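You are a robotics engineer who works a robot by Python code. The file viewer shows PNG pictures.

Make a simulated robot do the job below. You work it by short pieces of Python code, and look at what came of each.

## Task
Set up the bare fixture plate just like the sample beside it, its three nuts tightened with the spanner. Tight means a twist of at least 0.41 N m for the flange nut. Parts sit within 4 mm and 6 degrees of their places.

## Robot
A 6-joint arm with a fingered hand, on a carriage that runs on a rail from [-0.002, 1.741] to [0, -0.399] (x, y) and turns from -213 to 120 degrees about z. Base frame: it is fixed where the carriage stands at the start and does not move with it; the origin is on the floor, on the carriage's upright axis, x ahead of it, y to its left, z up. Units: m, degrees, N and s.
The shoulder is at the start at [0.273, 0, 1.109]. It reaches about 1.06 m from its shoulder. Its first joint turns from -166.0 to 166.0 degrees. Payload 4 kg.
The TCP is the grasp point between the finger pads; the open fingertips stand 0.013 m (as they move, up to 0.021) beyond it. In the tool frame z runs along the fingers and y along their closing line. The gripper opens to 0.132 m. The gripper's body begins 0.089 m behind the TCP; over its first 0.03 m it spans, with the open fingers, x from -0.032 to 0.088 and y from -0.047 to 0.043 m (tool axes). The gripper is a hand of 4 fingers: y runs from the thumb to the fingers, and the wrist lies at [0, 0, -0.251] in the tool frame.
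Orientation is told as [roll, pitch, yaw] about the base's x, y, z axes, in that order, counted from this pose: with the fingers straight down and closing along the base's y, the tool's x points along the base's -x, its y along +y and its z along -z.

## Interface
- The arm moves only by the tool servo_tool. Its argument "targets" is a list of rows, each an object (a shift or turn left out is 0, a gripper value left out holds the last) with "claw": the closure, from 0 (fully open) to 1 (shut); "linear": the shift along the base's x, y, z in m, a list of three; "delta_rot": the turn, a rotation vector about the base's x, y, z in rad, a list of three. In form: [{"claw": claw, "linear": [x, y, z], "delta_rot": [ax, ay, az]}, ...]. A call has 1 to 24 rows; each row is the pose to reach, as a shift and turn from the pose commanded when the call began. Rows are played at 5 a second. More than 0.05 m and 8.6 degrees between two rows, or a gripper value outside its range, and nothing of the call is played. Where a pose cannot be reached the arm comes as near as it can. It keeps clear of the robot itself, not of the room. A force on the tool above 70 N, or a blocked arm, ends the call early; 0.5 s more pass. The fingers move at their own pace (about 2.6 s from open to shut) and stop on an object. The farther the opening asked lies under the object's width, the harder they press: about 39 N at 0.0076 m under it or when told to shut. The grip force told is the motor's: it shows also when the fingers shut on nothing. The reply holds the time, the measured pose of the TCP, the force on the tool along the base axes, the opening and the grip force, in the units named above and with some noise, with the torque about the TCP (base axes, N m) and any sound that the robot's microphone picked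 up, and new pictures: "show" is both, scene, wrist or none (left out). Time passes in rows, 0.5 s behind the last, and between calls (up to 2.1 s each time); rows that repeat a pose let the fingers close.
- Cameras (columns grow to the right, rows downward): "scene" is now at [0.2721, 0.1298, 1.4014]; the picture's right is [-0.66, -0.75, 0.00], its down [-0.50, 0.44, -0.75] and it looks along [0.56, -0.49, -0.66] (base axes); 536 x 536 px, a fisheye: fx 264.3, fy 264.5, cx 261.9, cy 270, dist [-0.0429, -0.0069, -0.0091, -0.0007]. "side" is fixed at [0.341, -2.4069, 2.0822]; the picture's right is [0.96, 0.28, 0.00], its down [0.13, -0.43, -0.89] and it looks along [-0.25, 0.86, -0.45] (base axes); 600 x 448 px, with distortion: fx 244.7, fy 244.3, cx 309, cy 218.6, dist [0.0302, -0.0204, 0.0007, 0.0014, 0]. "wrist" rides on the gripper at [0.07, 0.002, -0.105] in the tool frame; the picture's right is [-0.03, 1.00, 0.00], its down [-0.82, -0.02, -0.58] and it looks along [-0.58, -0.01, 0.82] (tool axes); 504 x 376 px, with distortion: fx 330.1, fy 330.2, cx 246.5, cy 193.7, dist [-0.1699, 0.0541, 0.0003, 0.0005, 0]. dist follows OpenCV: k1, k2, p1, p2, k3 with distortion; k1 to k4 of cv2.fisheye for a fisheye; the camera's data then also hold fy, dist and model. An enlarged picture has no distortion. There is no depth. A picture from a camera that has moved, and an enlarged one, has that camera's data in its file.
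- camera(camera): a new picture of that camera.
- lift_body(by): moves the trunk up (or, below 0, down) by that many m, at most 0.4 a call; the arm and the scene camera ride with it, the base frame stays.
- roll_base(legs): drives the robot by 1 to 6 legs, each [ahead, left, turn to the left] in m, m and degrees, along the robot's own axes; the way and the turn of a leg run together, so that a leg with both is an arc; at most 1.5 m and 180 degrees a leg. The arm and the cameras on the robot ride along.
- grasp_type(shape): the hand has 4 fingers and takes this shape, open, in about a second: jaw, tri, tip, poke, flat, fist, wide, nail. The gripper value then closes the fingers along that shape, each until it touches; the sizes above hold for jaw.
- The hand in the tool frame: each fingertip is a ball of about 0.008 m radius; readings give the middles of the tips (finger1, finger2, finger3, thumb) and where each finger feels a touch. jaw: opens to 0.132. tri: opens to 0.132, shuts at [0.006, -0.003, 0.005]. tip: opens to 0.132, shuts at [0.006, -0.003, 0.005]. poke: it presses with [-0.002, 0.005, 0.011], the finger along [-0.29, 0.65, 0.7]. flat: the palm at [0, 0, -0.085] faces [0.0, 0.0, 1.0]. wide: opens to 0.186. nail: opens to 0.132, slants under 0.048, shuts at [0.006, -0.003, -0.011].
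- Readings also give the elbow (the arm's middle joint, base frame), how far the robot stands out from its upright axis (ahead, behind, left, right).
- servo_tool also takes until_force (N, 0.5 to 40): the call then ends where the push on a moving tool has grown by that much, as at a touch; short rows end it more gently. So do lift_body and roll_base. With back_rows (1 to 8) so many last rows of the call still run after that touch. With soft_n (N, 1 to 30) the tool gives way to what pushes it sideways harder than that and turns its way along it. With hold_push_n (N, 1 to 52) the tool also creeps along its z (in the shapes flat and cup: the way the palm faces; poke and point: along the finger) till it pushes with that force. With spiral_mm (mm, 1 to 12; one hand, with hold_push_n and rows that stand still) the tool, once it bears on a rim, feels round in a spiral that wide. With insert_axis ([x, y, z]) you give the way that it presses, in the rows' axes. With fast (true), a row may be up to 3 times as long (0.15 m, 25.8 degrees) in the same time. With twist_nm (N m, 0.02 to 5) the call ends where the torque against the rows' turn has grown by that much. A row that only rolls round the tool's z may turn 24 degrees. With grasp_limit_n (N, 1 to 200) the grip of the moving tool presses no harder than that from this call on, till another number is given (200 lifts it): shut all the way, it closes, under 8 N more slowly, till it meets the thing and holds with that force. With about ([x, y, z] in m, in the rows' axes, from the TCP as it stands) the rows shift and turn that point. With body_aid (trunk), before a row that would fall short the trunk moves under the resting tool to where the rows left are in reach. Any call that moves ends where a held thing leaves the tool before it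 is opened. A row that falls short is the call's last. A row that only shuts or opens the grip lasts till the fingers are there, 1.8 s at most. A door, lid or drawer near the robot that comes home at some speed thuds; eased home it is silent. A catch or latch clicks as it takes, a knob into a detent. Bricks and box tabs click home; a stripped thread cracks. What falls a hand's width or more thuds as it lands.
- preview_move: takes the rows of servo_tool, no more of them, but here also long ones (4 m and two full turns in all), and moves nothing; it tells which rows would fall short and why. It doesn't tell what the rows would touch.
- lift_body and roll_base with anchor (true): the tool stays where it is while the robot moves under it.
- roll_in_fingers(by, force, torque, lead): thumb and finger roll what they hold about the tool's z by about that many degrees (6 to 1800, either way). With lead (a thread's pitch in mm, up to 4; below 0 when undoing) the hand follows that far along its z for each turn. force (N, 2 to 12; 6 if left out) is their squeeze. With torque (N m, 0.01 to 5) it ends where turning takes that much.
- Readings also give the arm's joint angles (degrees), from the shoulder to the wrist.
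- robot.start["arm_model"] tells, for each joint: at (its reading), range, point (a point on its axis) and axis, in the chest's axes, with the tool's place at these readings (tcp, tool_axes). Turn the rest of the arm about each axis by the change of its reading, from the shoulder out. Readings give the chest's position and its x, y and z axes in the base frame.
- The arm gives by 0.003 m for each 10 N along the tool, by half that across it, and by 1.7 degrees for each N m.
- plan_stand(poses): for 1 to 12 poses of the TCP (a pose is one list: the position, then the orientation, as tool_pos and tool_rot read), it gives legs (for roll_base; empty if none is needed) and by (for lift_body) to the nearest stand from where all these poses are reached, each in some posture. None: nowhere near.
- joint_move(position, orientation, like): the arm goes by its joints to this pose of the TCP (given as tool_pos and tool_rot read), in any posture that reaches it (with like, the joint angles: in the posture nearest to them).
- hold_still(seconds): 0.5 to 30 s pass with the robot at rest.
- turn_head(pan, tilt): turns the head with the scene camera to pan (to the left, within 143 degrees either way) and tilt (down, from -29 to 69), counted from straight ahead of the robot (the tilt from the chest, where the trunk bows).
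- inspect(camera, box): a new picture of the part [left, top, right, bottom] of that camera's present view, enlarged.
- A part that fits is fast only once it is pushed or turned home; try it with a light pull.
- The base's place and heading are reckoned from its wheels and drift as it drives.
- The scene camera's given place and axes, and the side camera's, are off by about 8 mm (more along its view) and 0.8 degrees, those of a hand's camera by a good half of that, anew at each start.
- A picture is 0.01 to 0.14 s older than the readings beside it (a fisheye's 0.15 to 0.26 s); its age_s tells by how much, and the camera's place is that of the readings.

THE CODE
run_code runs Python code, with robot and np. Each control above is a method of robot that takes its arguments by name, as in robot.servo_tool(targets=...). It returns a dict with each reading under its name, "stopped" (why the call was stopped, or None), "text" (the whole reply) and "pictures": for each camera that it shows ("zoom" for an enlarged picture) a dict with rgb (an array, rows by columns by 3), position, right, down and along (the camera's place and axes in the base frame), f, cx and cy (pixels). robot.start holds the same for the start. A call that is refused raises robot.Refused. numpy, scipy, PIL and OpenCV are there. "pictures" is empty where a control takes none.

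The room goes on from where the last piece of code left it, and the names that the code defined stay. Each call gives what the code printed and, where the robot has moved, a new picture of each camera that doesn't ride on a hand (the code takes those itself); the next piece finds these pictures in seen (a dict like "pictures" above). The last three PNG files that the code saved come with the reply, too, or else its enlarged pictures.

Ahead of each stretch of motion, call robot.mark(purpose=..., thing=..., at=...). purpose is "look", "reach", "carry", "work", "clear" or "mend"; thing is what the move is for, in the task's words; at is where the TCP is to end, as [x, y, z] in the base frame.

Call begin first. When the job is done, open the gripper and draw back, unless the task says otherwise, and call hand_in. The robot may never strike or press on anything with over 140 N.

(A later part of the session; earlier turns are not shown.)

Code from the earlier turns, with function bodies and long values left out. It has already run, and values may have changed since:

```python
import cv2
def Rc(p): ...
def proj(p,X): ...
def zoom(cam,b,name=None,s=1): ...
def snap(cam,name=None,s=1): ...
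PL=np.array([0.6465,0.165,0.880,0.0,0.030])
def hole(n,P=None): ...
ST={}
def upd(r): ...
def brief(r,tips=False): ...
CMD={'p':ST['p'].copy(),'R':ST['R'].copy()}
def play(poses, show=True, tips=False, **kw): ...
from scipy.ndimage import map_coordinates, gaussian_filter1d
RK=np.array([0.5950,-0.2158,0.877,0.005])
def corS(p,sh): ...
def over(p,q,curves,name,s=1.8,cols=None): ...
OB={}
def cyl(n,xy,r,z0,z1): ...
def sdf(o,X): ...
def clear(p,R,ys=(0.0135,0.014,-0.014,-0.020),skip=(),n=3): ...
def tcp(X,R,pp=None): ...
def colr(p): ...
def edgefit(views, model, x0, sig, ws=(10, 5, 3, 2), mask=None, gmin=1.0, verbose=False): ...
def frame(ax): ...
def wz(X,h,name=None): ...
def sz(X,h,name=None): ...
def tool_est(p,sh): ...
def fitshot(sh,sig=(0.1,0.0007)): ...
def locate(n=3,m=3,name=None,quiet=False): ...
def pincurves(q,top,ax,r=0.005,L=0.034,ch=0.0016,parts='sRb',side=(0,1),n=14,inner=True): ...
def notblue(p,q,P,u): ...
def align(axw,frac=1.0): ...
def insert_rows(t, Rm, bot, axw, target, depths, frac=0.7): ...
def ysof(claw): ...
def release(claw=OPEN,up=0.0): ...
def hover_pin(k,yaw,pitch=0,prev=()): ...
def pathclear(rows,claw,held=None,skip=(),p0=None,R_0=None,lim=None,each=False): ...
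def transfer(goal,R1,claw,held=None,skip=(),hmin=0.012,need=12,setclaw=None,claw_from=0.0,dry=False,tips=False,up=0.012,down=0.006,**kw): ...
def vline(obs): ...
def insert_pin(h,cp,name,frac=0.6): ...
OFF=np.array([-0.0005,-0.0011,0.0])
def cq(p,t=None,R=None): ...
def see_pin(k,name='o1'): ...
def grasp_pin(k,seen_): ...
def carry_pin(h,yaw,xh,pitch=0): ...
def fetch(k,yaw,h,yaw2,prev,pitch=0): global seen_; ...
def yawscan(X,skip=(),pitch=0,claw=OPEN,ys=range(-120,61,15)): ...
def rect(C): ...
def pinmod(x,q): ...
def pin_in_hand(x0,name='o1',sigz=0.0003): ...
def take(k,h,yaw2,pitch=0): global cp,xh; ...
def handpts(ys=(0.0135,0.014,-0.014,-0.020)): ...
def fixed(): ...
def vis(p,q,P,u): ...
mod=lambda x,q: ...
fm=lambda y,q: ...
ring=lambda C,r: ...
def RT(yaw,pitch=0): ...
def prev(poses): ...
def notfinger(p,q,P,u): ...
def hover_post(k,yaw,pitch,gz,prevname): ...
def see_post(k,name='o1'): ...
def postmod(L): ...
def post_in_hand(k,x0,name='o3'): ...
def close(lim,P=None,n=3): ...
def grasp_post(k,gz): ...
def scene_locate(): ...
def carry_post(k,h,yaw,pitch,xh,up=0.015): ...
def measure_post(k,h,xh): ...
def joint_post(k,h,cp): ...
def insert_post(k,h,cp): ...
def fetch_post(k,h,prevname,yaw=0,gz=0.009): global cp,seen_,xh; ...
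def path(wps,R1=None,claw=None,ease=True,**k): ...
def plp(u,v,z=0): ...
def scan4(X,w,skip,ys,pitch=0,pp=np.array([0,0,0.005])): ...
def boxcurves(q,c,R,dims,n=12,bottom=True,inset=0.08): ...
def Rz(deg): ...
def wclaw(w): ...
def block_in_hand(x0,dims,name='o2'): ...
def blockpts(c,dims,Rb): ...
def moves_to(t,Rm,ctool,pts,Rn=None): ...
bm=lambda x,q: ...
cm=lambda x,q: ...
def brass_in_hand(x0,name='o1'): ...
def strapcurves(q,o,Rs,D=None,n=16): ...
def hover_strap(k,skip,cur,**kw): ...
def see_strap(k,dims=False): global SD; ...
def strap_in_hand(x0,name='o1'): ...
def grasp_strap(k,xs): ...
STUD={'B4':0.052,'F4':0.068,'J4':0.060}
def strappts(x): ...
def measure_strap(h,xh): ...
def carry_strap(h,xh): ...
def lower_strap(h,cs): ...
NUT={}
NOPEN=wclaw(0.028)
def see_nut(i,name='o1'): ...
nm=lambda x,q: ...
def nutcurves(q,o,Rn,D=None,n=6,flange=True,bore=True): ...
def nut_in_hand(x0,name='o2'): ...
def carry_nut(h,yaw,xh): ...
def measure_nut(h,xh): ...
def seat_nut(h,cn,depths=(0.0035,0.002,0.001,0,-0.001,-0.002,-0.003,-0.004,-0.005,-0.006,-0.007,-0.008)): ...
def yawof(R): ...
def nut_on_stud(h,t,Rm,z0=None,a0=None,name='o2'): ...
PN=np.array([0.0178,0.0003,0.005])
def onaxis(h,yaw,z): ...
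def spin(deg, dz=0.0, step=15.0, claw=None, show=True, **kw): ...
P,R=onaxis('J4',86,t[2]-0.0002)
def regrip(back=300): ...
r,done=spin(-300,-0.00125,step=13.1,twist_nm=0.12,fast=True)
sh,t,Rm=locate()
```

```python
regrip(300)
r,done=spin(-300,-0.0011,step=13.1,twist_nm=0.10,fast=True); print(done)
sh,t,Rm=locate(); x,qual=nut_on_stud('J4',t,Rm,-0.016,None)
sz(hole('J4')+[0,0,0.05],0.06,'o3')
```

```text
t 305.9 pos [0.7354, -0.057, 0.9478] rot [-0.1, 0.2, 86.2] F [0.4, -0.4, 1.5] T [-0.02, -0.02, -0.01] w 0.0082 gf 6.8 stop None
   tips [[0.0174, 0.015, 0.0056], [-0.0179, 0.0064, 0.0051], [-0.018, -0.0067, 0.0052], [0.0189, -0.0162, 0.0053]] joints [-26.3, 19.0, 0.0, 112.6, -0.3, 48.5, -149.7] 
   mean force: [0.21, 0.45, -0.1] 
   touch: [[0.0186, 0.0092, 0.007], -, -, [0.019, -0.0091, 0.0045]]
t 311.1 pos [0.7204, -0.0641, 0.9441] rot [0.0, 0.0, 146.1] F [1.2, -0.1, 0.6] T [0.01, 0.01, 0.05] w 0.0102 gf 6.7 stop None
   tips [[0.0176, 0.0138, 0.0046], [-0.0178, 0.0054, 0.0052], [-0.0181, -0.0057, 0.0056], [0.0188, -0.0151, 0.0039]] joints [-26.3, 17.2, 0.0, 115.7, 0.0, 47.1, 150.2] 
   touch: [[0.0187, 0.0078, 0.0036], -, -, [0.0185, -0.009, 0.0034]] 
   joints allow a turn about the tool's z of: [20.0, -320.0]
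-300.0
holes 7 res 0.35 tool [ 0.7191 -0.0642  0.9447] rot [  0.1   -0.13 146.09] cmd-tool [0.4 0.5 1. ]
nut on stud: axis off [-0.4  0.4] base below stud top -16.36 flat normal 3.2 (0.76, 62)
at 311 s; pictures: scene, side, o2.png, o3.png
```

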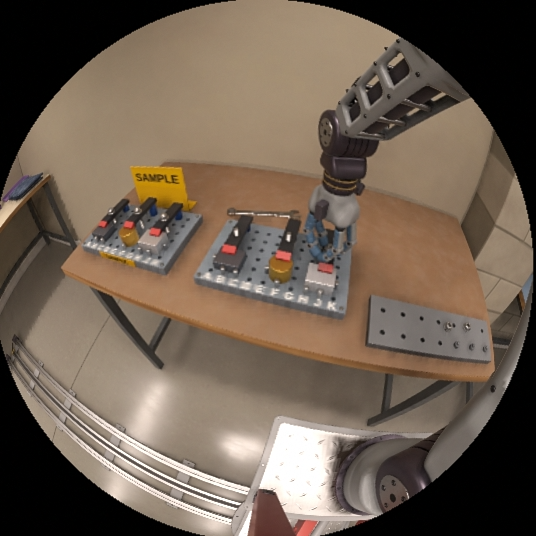

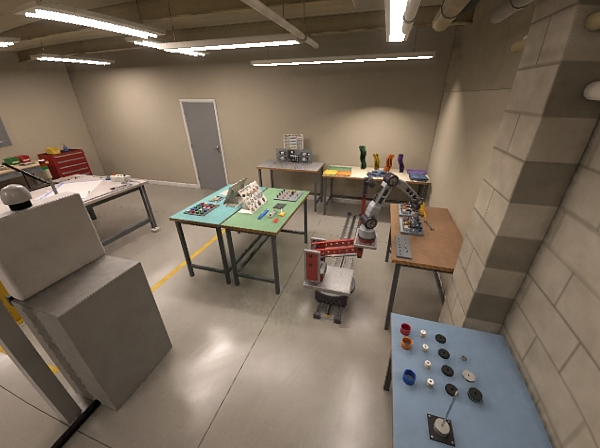

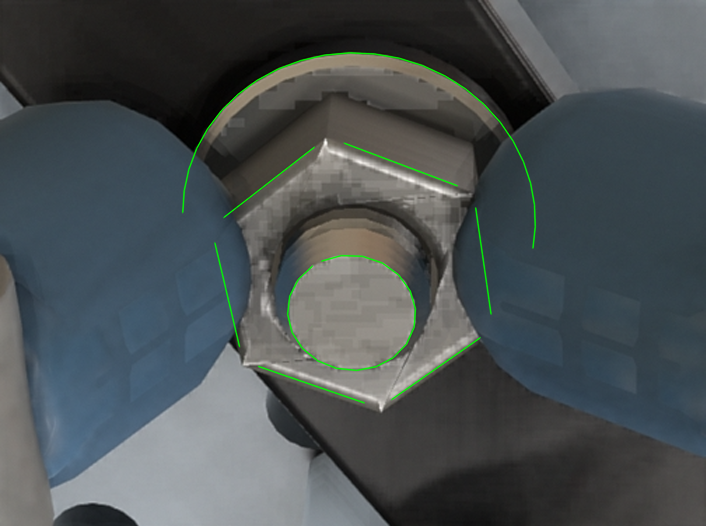

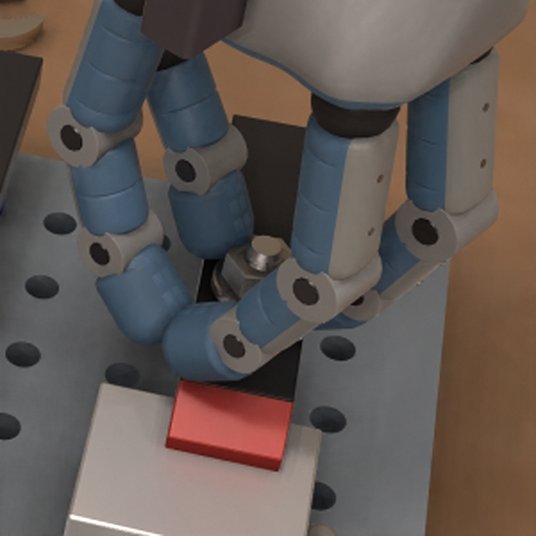

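```python
release(wclaw(0.028)); spin(300,0.0004,step=21,fast=True,show=False); close(7,n=2)
r,done=spin(-190,0,step=8.3,twist_nm=0.10); print(done)
sh,t,Rm=locate(); x,qual=nut_on_stud('J4',t,Rm,-0.016,None)
sz(hole('J4')+[0,0,0.05],0.06,'o3')
```

```text
t 317.6 pos [0.7358, -0.055, 0.9456] rot [0.1, 0.1, 86.1] F [-1.3, 0.3, 0.1] T [0.01, 0.05, -0.02] w 0.0098 gf 6.8 stop None
   tips [[0.0177, 0.0148, 0.0048], [-0.0178, 0.0057, 0.006], [-0.0178, -0.0076, 0.006], [0.0188, -0.0159, 0.0047]] joints [-26.3, 19.1, 0.0, 112.5, 0.0, 48.4, -149.7] 
   mean force: [-0.32, 0.01, 0.38] 
   touch: [[0.018, 0.0092, 0.0078], -, -, [0.0188, -0.0095, 0.0054]] 
   joints allow a turn about the tool's z of: [320.0, -20.0]
t 322.8 pos [0.7305, -0.0905, 0.946] rot [0.2, 0.0, -104.1] F [2.5, 2.6, 0.2] T [0.02, -0.03, 0.09] w 0.0086 gf 7.1 stop None
   tips [[0.0181, 0.0141, 0.0063], [-0.0186, 0.0034, 0.0054], [-0.0185, -0.0075, 0.0055], [0.0183, -0.0153, 0.0047]] joints [-22.7, 16.9, 0.0, 116.1, -0.1, 46.9, 36.9] 
   touch: [[0.0173, 0.0088, 0.0058], -, -, [0.0194, -0.0102, 0.0047]] 
   joints allow a turn about the tool's z of: [130.0, -210.0]
-190.0
holes 8 res 0.36 tool [ 0.7307 -0.0919  0.945 ] rot [   0.22   -0.02 -104.08] cmd-tool [-1.3  0.8  1.1]
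nut on stud: axis off [-0.1 -0.4] base below stud top -16.79 flat normal 12.2 (0.69, 62)
at 323 s; pictures: scene, side, o2.png, o3.png
```

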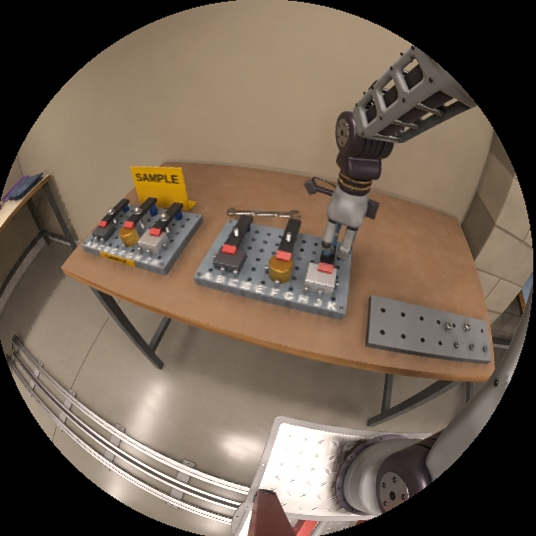

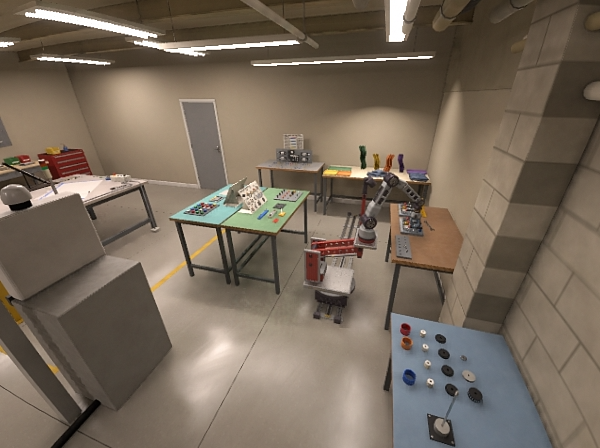

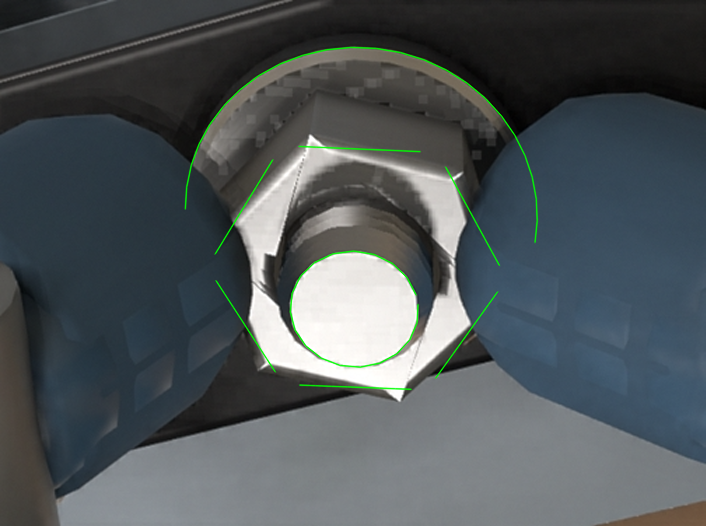

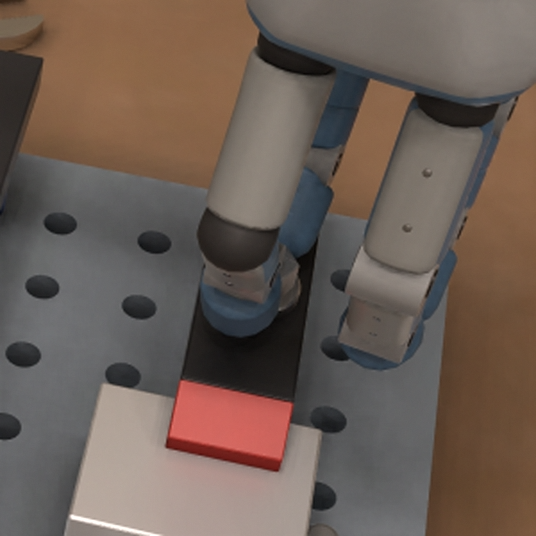

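```python
def tz(r,pt=None):
    pt=CMD['R']@PN if pt is None else pt; return r['wrist_torque'][2]-np.cross(pt,r['ft_force'])[2]
def nut_on_stud(h,t,Rm,z0=None,a0=None,name='o2'):
    top=hole(h)+[0,0,STUD[h]]; f=snap('wrist'); u=proj(cq(f,t,Rm),top-[0,0,0.004])[0]; d=np.linalg.norm(top-cq(f,t,Rm)['position']); w=0.021/d*330
    p=zoom('wrist',[u[0]-w,u[1]-w*0.8,u[0]+w,u[1]+w*0.75]); q=cq(p,t,Rm)
    def nm(x,q): return nutcurves(q,np.r_[x[:2],top[2]+x[2]],Rz(x[3]),n=8,bore=False)+[ring(np.r_[x[:2],top[2]],0.00405)[::2]]
    best=None
    for z in([-0.012,-0.014,-0.016] if z0 is None else [z0-0.0008,z0,z0+0.0008]):
        x,qual=edgefit([(p,q)],lambda x,q: nm(x,q)[6:],np.r_[top[:2],z,0],[.0007,.0007,.002,8],ws=(14,6,3,2),mask=notblue)
        if best is None or qual[0]*qual[1]>best[1][0]*best[1][1]: best=(x,qual)
    x=best[0]; I=colr(p); G=np.sqrt(sum(cv2.Sobel(I[...,c],cv2.CV_32F,1,0)**2+cv2.Sobel(I[...,c],cv2.CV_32F,0,1)**2 for c in range(3))); G=cv2.GaussianBlur(np.sqrt(G),(0,0),1.2); sc=[]
    for a in np.arange(0,60,0.5):
        P=np.concatenate(nutcurves(q,np.r_[x[:2],top[2]+x[2]],Rz(a),n=24,bore=False,flange=False)); u=proj(q,P); ok=notblue(p,q,P,u)
        sc.append(map_coordinates(G,[u[ok,1],u[ok,0]],order=1,mode='nearest').mean())
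    x[3]=np.argmax(sc)*0.5
    x,qual=edgefit([(p,q)],nm,x,[.0003,.0003,.0005,3],ws=(4,2),mask=notblue)
    print('nut on stud: axis off',((x[:2]-top[:2])*1e3).round(1),'base below stud top',round(x[2]*1e3,2),'flat normal',round(x[3]%60,1),qual)
    over(p,q,nm(x,q),name,1.4); return x,qual
x,qual=nut_on_stud('J4',t,Rm,-0.0166,None,'o1')
r,done=spin(-25,0,step=6,twist_nm=0.08); print(done,tz(r))
sh,t,Rm=locate(); x,qual=nut_on_stud('J4',t,Rm,-0.0166,None)
```

```text
nut on stud: axis off [-0.1 -0.4] base below stud top -16.92 flat normal 53.7 (0.7, 60)
t 324.2 pos [0.7234, -0.0879, 0.9449] rot [0.2, 0.2, -128.8] F [0.5, -0.9, 0.8] T [0.03, -0.05, 0.02] w 0.0091 gf 6.9 stop None
   tips [[0.0181, 0.0141, 0.0063], [-0.0186, 0.0034, 0.0054], [-0.0185, -0.0075, 0.0055], [0.0174, -0.0163, 0.0051]] joints [-23.4, 16.2, 0.0, 117.0, 0.0, 46.5, 62.1] 
   touch: [[0.0197, 0.0086, 0.0059], -, -, [0.0191, -0.0108, 0.0069]] 
   joints allow a turn about the tool's z of: [110.0, -230.0]
-25.0 0.037113743072521355
holes 9 res 0.32 tool [ 0.7234 -0.0893  0.9458] rot [   0.16    0.15 -128.67] cmd-tool [-0.8  1.8  0.3]
nut on stud: axis off [-0.2 -0.3] base below stud top -16.9 flat normal 44.1 (0.7, 69)
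at 324 s; pictures: scene, side, o1.png, o2.png
```

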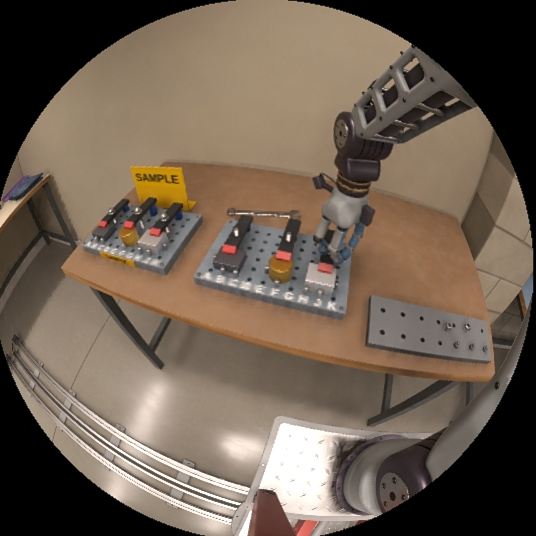

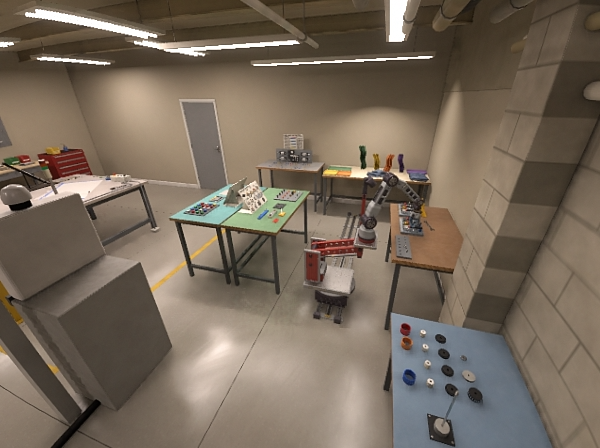

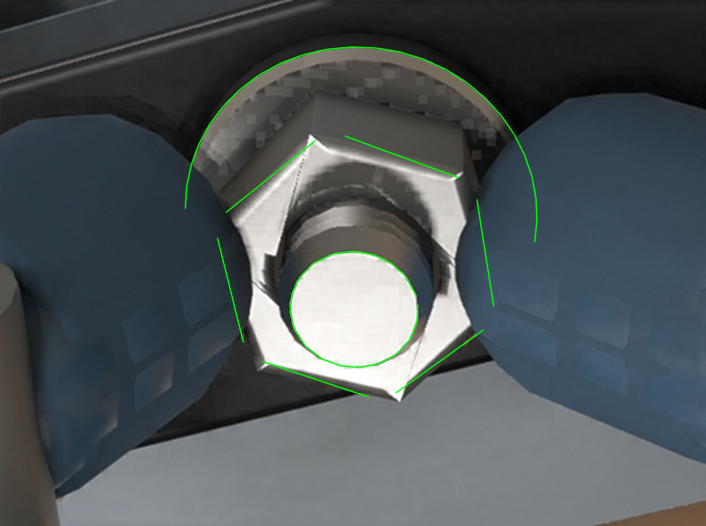

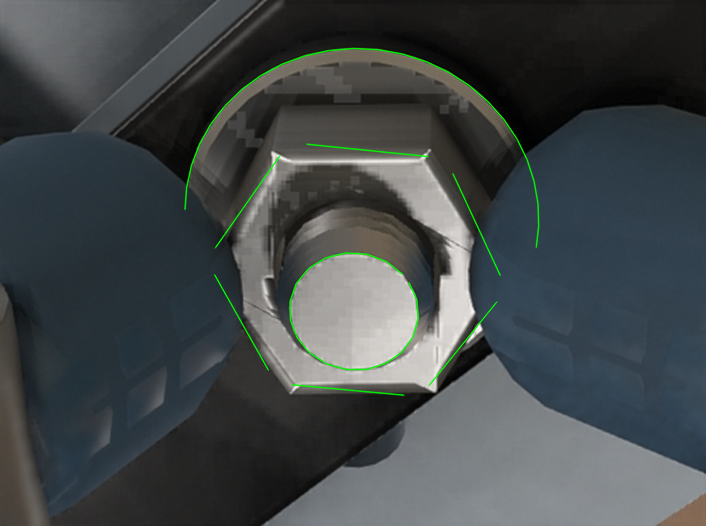

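```python
robot.mark(purpose='clear',thing='flange nut',at=list(CMD['p']+[0,0,0.03]))
release(NOPEN)
# bring the commanded pose back to the usual offset from the true one
CMD['p']=t+OFF; CMD['R']=Rm.copy()
cyl('nutJ4',hole('J4'),0.0122,PL[2]+0.044,PL[2]+0.047); cyl('hexJ4',hole('J4'),0.0098,PL[2]+0.044,PL[2]+0.056)
def hover_nut(i,yaw,skip):
    R=RT(yaw); g=np.r_[NUT[i][:2],RK[2]+0.0103]
    print(clear(tcp(g,R),R,ysof(NOPEN),skip=(f'nut{i}','rack')))
    robot.mark(purpose='reach',thing='flange nut',at=list(tcp(g,R)))
    rows=transfer(tcp(g+[0,0,0.024],R)+OFF,R,NOPEN,up=0.022,skip=skip,dry=True,amax=8.3)
    tx=prev([(a,b) for a,b,_ in rows[:24]]); assert 'every row' in tx,tx
    play(rows,tips=True)
hover_nut(2,NUT[2][2]+90,('nutJ4',))
xn,qual=see_nut(2)
shs=scene_locate(); ps=sz(hole('J4')+[0,0,0.05],0.05); qs=corS(ps,shs)
over(ps,qs,strapcurves(qs,hole('J4')+[0,0,0.044],Rz(np.degrees(PL[3]))),'o2',1.5);
```

```text
[(19.9, 'table'), (23.5, 'nut3'), (30.8, 'rackpost4')]
transfer h 0.012 rows 25 clear [(3.0, 'hexJ4'), (6.8, 'strapJ4'), (7.4, 'studJ4')]
t 331.3 pos [0.6527, -0.38, 0.9158] rot [-0.2, -0.4, 41.8] F [1.0, -0.7, 0.9] T [0.02, 0.0, 0.03] w 0.0291 gf 0.2 stop None
   tips [[0.0178, 0.0223, 0.0053], [-0.0177, 0.022, 0.0048], [-0.0185, -0.0218, 0.0047], [0.0182, -0.0224, 0.0055]] joints [17.8, 9.0, 0.0, 133.7, 0.4, 37.0, -149.8] 
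   joints allow a turn about the tool's z of: [320.0, -20.0]
nut [  0.64    -0.396  -40.4577   0.876 ] (0.75, 96) [  0.6389  -0.3947 -48.1017]
at 331 s; pictures: scene, side, o1.png, o2.png
```

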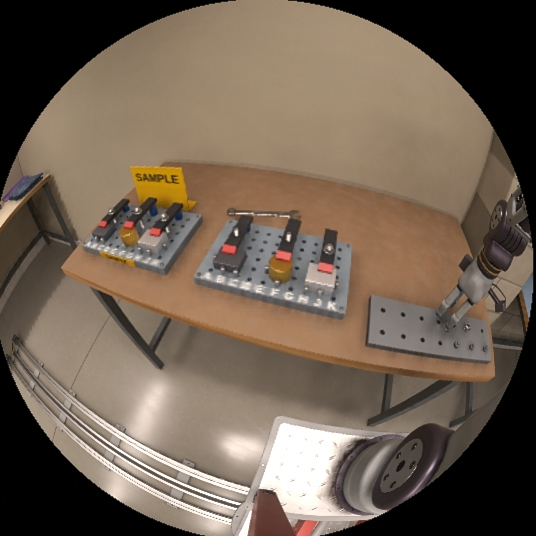

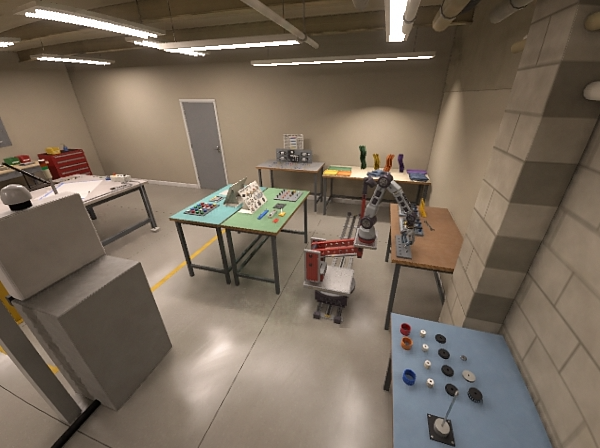

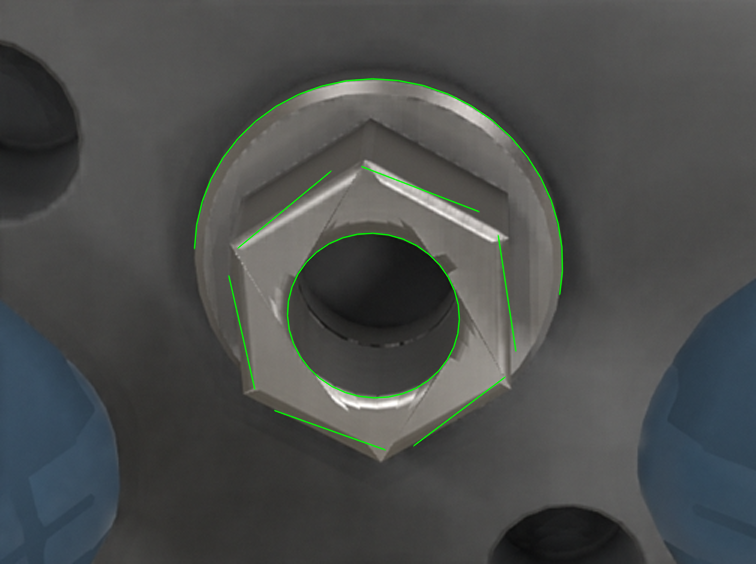

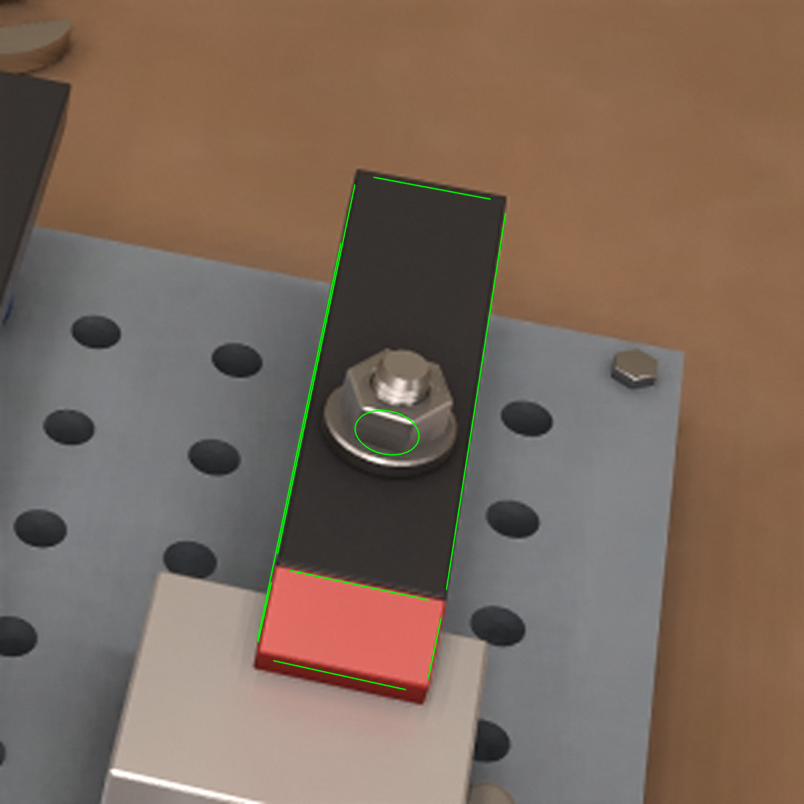

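```python
def rectify(p,q,C,half,n=300):
    g=np.linspace(-half,half,n); X,Y=np.meshgrid(g,g); P=np.c_[C[0]+X.ravel(),C[1]+Y.ravel(),np.full(X.size,C[2])]; u=proj(q,P).reshape(n,n,2).astype(np.float32)
    return cv2.remap(p['rgb'],u[...,0],u[...,1],cv2.INTER_CUBIC),X,Y,P,u.reshape(-1,2)
def hexangle(p,q,C,mask=True):
    im,X,Y,P,u=rectify(p,q,C,0.013); I=cv2.GaussianBlur(im.astype(np.float32).mean(2),(0,0),1.5); gx=cv2.Sobel(I,cv2.CV_32F,1,0); gy=cv2.Sobel(I,cv2.CV_32F,0,1)
    r=np.hypot(X,Y); w=np.hypot(gx,gy)*((r>0.0072)&(r<0.0102)); th=np.arctan2(gy,gx)
    if mask: w=w*notblue(p,q,P,u).reshape(X.shape)
    w=w*(np.abs(np.cos(th-np.arctan2(Y,X)))>0.75); A=np.radians(np.arange(0,60,0.25))
    sc=np.array([(w*np.exp((np.cos(6*(th-a))-1)/(6*np.radians(3))**2)).sum() for a in A]); return float(np.degrees(A[sc.argmax()])),round(float(sc.max()/sc.mean()),1)
def see_nut(i,name='o1'):
    p=wz(np.r_[NUT[i][:2],RK[2]+0.008],0.024); q=cq(p); best=None
    nm=lambda x,q: nutcurves(q,np.array([x[0],x[1],x[3]]),Rz(x[2]),n=8)
    for d in[(a,b) for a in(-.0014,0,.0014) for b in(-.0014,0,.0014)]:
        x,qual=edgefit([(p,q)],lambda x,q: nm(x,q)[6:],np.r_[NUT[i][:2]+d,NUT[i][2],RK[2]],[.003,.003,5,.0002],ws=(12,6,3,2),mask=notfinger)
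        if best is None or qual[0]*qual[1]>best[1][0]*best[1][1]: best=(x,qual)
    x,qual=best; a,pk=hexangle(p,q,[x[0],x[1],x[3]+0.0117]); x[2]=NUT[i][2]+(a-NUT[i][2]+30)%60-30
    print('nut',x,qual,pk,NUT[i]); over(p,q,nm(x,q),name,1.5); return x,qual
def grasp_nut(i,xn):
    y=yawof(CMD['R']); y+=(xn[2]+30-y+30)%60-30; R=RT(y); P1=tcp(np.r_[xn[:2],RK[2]+0.0100],R)+OFF
    r=play(path([P1+[0,0,0.014],P1],R,vmax=0.007,blend=0.008,rspan=(0,0.5),acc=0.003,v1=0.001),until_force=4)
    zb=(CMD['p']-OFF)[2]-RK[2]
    xh,qual=nut_in_hand([0.0183,0,zb,0,0,0],'o2')
    e=xh[:2]-[0.0181,0]; P1=CMD['p']+(CMD['R']@np.r_[e,0] if qual[0]>0.55 and np.linalg.norm(e)>0.0005 else 0)
    close(7,P1,n=4)
    if ST['r']['finger_force']<6: brief(upd(robot.hold_still(seconds=0.5)),True)
    OB.pop(f'nut{i}')
    return nut_in_hand([0.0179,0.0003,zb,0,0,0],'o3')
xn,qual=see_nut(2)
assert qual[0]>0.7
xh,qual=grasp_nut(2,xn)
```

```text
nut [  0.6399  -0.396  -48.25     0.8762] (0.93, 58) 4.7 [  0.6389  -0.3947 -48.1017]
t 333.2 pos [0.6534, -0.3818, 0.893] rot [-0.2, -0.4, 41.8] F [-0.5, 0.9, 1.4] T [0.03, -0.05, 0.04] w 0.0291 gf 0.0 stop stopped in row 6: the force on the tool changed by as much as was asked; the commanded pose now lies on the row's line, as far along as the tool got 
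   touch: [[0.0217, 0.0217, 0.0141], -, -, -] 
   joints allow a turn about the tool's z of: [320.0, -20.0] 
   stopped in row 6: the force on the tool changed by as much as was asked; the commanded pose now lies on the row's line, as far along as the tool got
nut in hand [18.6 -0.2 16.3] [-0.1  0.6  3.2] (0.77, 99)
t 334.9 pos [0.6535, -0.3819, 0.8932] rot [-0.2, -0.4, 41.8] F [0.2, -0.3, 3.1] T [-0.03, 0.02, 0.01] w 0.0107 gf 4.7 stop None
   tips [[0.0186, 0.0163, 0.0049], [-0.0178, 0.0072, 0.0053], [-0.0189, -0.0051, 0.0045], [0.0182, -0.0161, 0.0047]] joints [17.8, 12.0, 0.0, 134.7, 0.4, 32.9, -149.9] 
   mean force: [-0.17, 0.02, 1.89] 
   touch: [[0.0198, 0.0114, 0.0093], -, -, [0.0186, -0.011, 0.0092]] 
   joints allow a turn about the tool's z of: [320.0, -20.0]
t 335.5 pos [0.6527, -0.3821, 0.8928] rot [-0.2, -0.3, 41.7] F [1.1, 0.0, 5.0] T [0.0, 0.09, 0.0] w 0.009 gf 6.9 stop None
   tips [[0.0172, 0.0139, 0.0039], [-0.0178, 0.0072, 0.0053], [-0.0189, -0.0051, 0.0045], [0.018, -0.0139, 0.0049]] joints [17.8, 12.0, 0.0, 134.6, 0.3, 33.1, -149.8] 
   mean force: [-0.18, 0.48, 3.58] 
   touch: [[0.0191, 0.0122, 0.0114], -, -, [0.018, -0.0106, 0.0069]]
nut in hand [18.6 -0.5 16.3] [ 0.4 -0.2 -0.9] (0.68, 73)
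at 335 s; pictures: scene, side, o1.png, o2.png, o3.png
```

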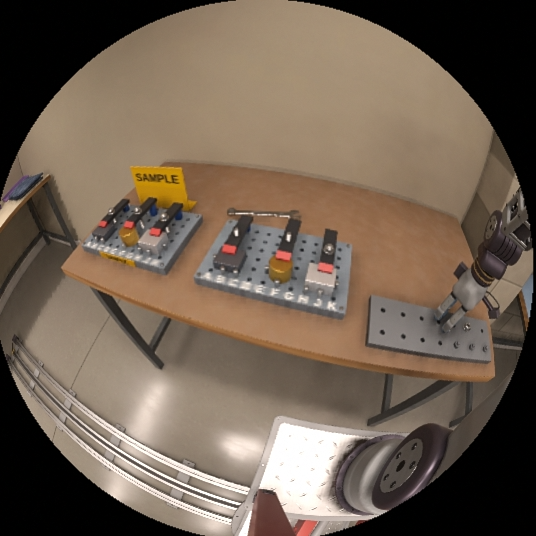

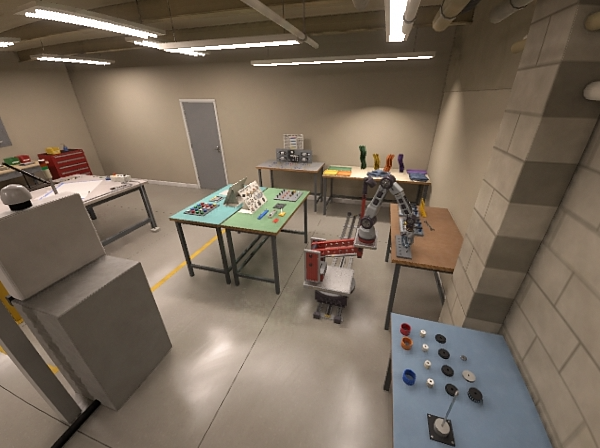

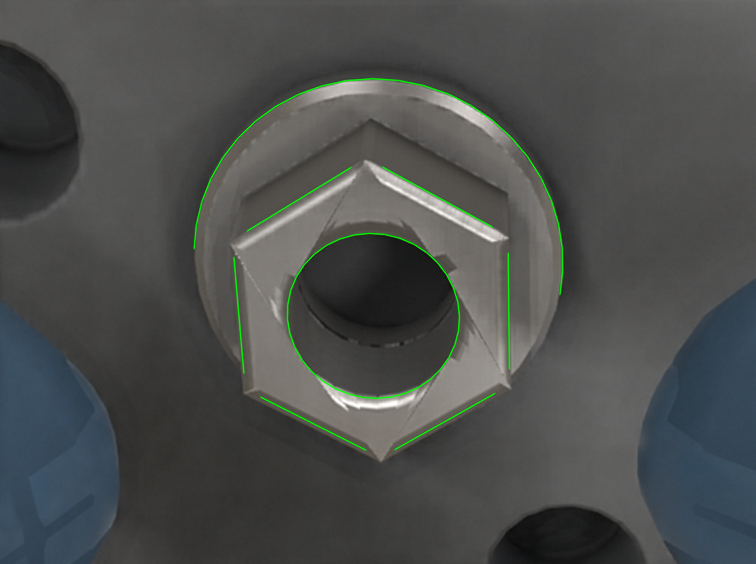

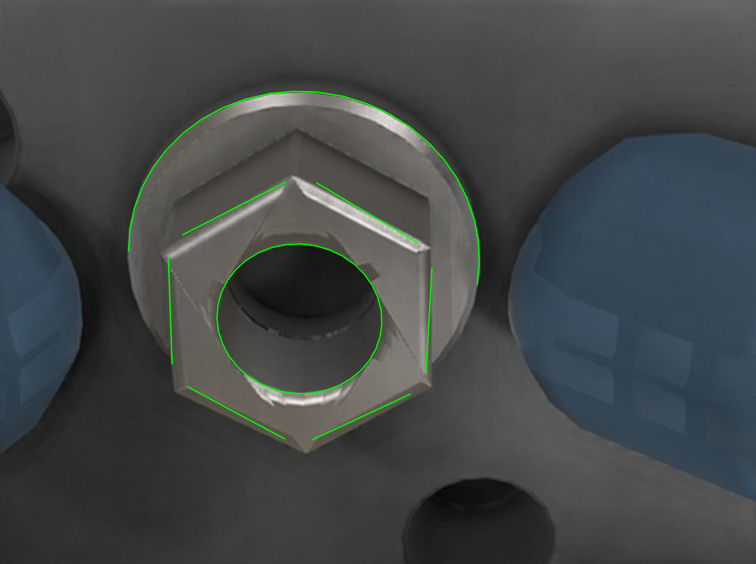

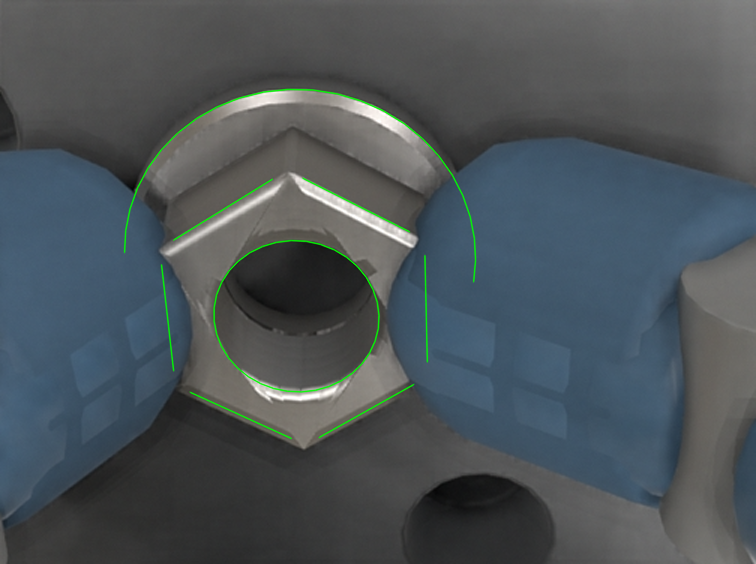

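```python
xh[2]=0.0157; xh[0]-=0.0003
robot.mark(purpose='carry',thing='flange nut',at=list(tcp(hole('F4')+[0,0,0.068],RT(94))))
def carry_nut(h,yaw,xh):
    R=RT(yaw); X=hole(h)+[0,0,STUD[h]+0.006]
    held=np.array([np.r_[xh[:3]+[0.009*np.cos(a),0.009*np.sin(a),-0.003],0.003] for a in np.arange(10)*np.pi/5]+[np.r_[xh[:3]-[0,0,0.003],0.003]])
    rows=transfer(X-R@xh[:3]+OFF,R,wclaw(0.012),held=held,up=0.018,down=0.005,vmax=0.036,acc=0.007,need=11,dry=True,v0=0.001)
    tx=prev([(a,b) for a,b,_ in rows[:24]]); assert 'every row' in tx,tx
    play(rows,tips=True); assert 'touch' in ST['r']['text']
    return measure_nut(h,xh)
cn=carry_nut('F4',94,xh)
```

```text
transfer h 0.012 rows 20 clear [(1.5, 'rack'), (6.0, 'studF4'), (19.1, 'table')]
t 340.0 pos [0.7321, 0.0349, 0.9725] rot [0.2, 0.3, 93.7] F [0.2, 0.3, -0.1] T [0.0, -0.02, -0.02] w 0.0071 gf 7.0 stop None
   tips [[0.0176, 0.0123, 0.0045], [-0.0178, 0.0072, 0.0053], [-0.018, -0.0046, 0.0046], [0.018, -0.0139, 0.0049]] joints [-35.3, 22.2, 0.0, 102.9, -0.3, 55.2, -148.3] 
   touch: [[0.0185, 0.0107, 0.0135], -, -, [0.0181, -0.0097, 0.0075]] 
   joints allow a turn about the tool's z of: [320.0, -20.0]
holes 5 res 0.24 tool [0.7312 0.034  0.9721] rot [ 0.26  0.31 93.74] cmd-tool [ 0.9 -0.4  1.7]
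nut in hand [19.  -0.9 15.7] [ 0.7 -1.3 -0.6] (0.77, 77)
nut base - stud top [-1.1 -1.5  4.4]
at 340 s; pictures: scene, side, o2.png, o3.png
```

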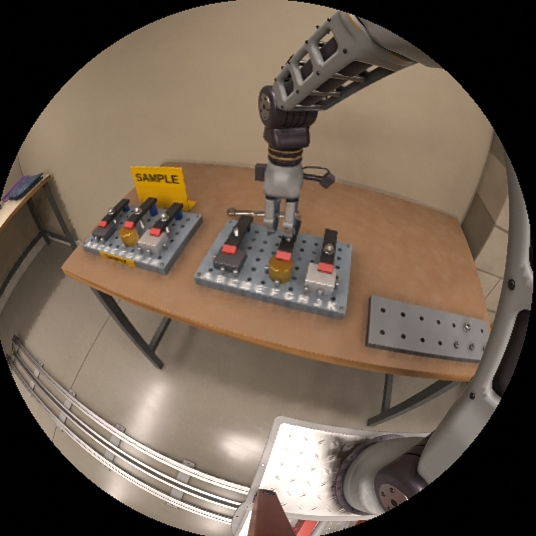

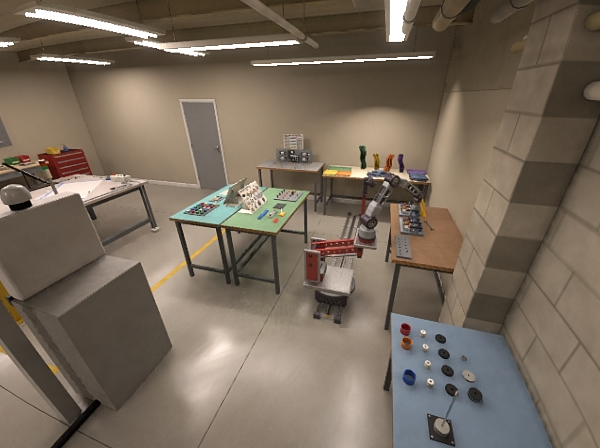

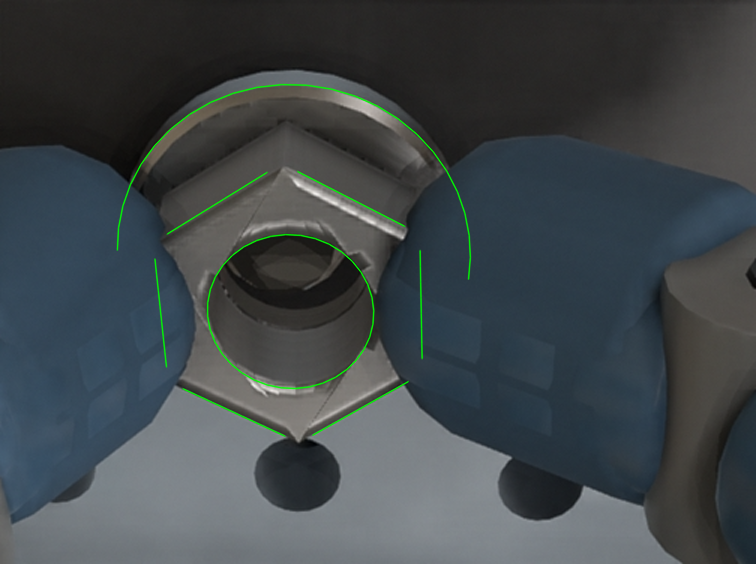

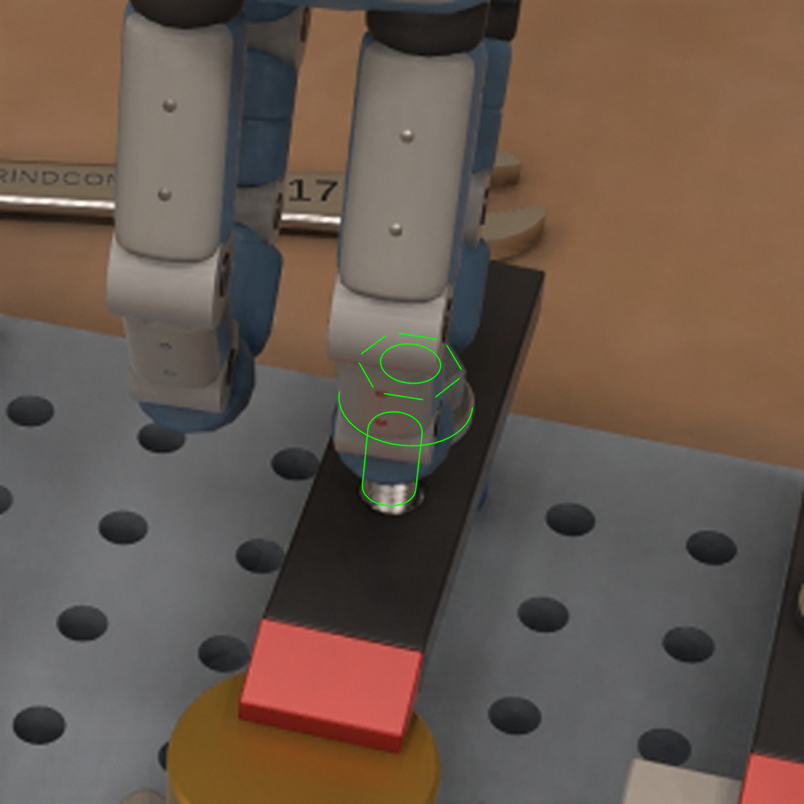

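```python
SEAT=(0.003,0.0015,0,-0.0015,-0.0035,-0.006,-0.0085,-0.010,-0.011,-0.0118,-0.0125,-0.0132,-0.014)
cn=seat_nut('F4',cn,depths=SEAT)
```

```text
t 342.7 pos [0.7339, 0.0359, 0.958] rot [0.2, 0.3, 93.7] F [0.8, 0.4, 1.0] T [0.02, -0.01, 0.04] w 0.0055 gf 7.5 stop stopped in row 11: the force on the tool changed by as much as was asked; the commanded pose now lies on the row's line, as far along as the tool got
   tips [[0.0181, 0.0109, 0.004], [-0.0178, 0.0072, 0.0053], [-0.018, -0.0045, 0.0058], [0.0179, -0.0151, 0.0057]] joints [-35.4, 23.4, 0.0, 103.6, -0.3, 53.4, -148.2] 
   touch: [[0.0183, 0.0082, 0.0046], -, -, [0.0184, -0.0089, 0.0062]] 
   joints allow a turn about the tool's z of: [320.0, -20.0] 
   stopped in row 11: the force on the tool changed by as much as was asked; the commanded pose now lies on the row's line, as far along as the tool got
holes 8 res 0.26 tool [0.7322 0.0351 0.9575] rot [ 0.26  0.25 93.73] cmd-tool [1.7 0.8 0.5]
nut in hand [18.8 -0.9 15.9] [-0.4 -1.7 -0.2] (0.61, 64)
nut base - stud top [ -0.2  -0.2 -10.4]
at 343 s; pictures: scene, side, o2.png, o3.png
```

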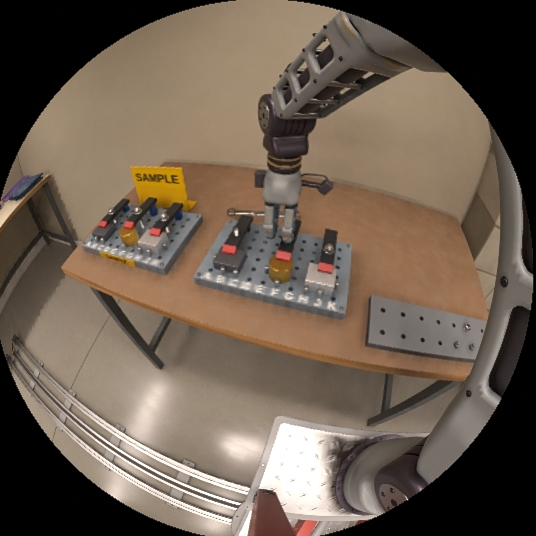

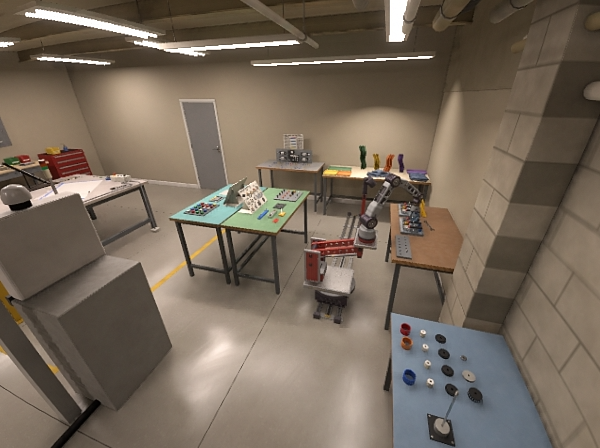

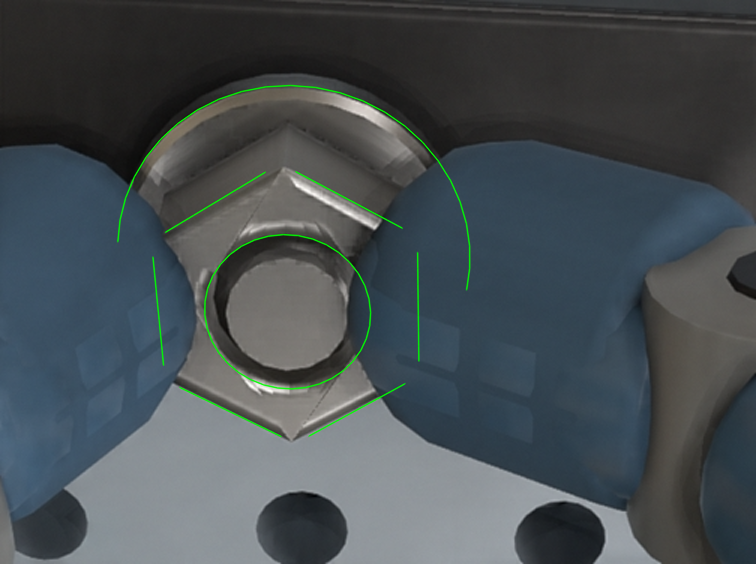

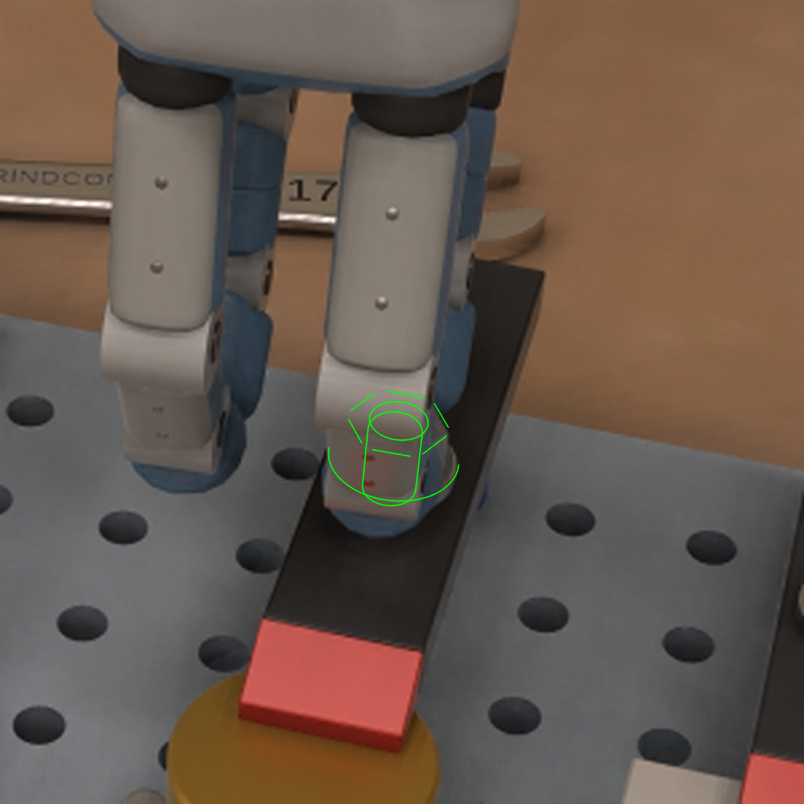

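```python
def nut_on_stud(h,t,Rm,z0=None,a0=None,name='o2'):
    top=hole(h)+[0,0,STUD[h]]; f=snap('wrist'); u=proj(cq(f,t,Rm),top-[0,0,0.004])[0]; d=np.linalg.norm(top-cq(f,t,Rm)['position']); w=0.021/d*330
    p=zoom('wrist',[u[0]-w,u[1]-w*0.8,u[0]+w,u[1]+w*0.75]); q=cq(p,t,Rm)
    def nm(x,q): return nutcurves(q,np.r_[x[:2],top[2]+x[2]],Rz(x[3]),n=8,bore=False)+[ring(np.r_[x[:2],top[2]],0.00405)[::2]]
    best=None
    for z in([-0.012,-0.014,-0.016] if z0 is None else [z0-0.0008,z0,z0+0.0008]):
        x,qual=edgefit([(p,q)],lambda x,q: nm(x,q)[6:],np.r_[top[:2],z,0],[.0007,.0007,.002,8],ws=(14,6,3,2),mask=notblue)
        if best is None or qual[0]*qual[1]>best[1][0]*best[1][1]: best=(x,qual)
    x,qual=best; x[3],pk=hexangle(p,q,np.r_[x[:2],top[2]+x[2]+0.0117])
    print('nut on stud: axis off',((x[:2]-top[:2])*1e3).round(1),'base below stud top',round(x[2]*1e3,2),'flat normal',x[3],pk,'lag',round((x[3]-yawof(Rm)-30+30)%60-30,1),qual)
    over(p,q,nm(x,q),name,1.4); return x,qual
PN0=np.array([0.0180,0.0001,0.005])
def first_stroke(h,cn):
    global PN
    t,Rm=cn[:2]; PN=Rm.T@np.r_[hole(h)[:2]-t[:2],-0.005]; print('axis in tool',PN)
    robot.mark(purpose='work',thing='flange nut',at=list(np.r_[hole(h)[:2],t[2]-0.0045]))
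    r,done=spin(-300,-0.0014,step=13.1,twist_nm=0.12,fast=True); print(done)
    sh,t,Rm=locate(); return t,Rm,nut_on_stud(h,t,Rm,-0.0132)
def back(h,t,Rm,deg=300,z=None):
    # open, swing back about the stud, recentre on the way, grip
    global PN
    release(wclaw(0.028)); ab=np.r_[hole(h)[:2]-t[:2],-0.005]; A=Rz(deg); sh_=(A@ab-A@Rm@PN0); sh_[2]=0 if z is None else z-t[2]
    n=int(np.ceil(deg/21))+1; w=np.ones(n); w[0]=w[-1]=0.5; f=np.cumsum(w)/w.sum()
    rows=[{'linear':[float(v) for v in sh_*k],'delta_rot':[0,0,float(np.radians(deg*k))]} for k in f]
    r=upd(robot.servo_tool(targets=rows,about=[float(v) for v in ab],fast=True)); assert not r['stopped']
    CMD['p']=CMD['p']+ab-A@ab+sh_; CMD['R']=A@CMD['R']; PN=PN0.copy()
    close(7,n=3)
t,Rm,(x,qual)=first_stroke('F4',cn)
```

```text
axis in tool [ 0.0187 -0.0011  0.0051]
t 348.3 pos [0.7181, 0.024, 0.9562] rot [-0.1, 0.3, 153.8] F [-1.0, 3.4, 3.2] T [-0.01, 0.01, 0.09] w 0.0065 gf 6.9 stop None
   tips [[0.0181, 0.0109, 0.004], [-0.0182, 0.0067, 0.0056], [-0.018, -0.0045, 0.0058], [0.0179, -0.0153, 0.0055]] joints [-35.3, 21.0, 0.0, 107.5, -0.2, 51.2, 151.8] 
   touch: [[0.0178, 0.0085, 0.0058], -, -, [0.0192, -0.0095, 0.0058]] 
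   joints allow a turn about the tool's z of: [20.0, -320.0]
-300.0
holes 6 res 0.37 tool [0.7172 0.0237 0.9563] rot [ -0.01   0.12 153.71] cmd-tool [1.6 0.9 0.3]
nut on stud: axis off [-0.3  0.3] base below stud top -13.63 flat normal 10.25 3.3 lag 6.5 (0.97, 35)
at 348 s; pictures: scene, side, o2.png
```

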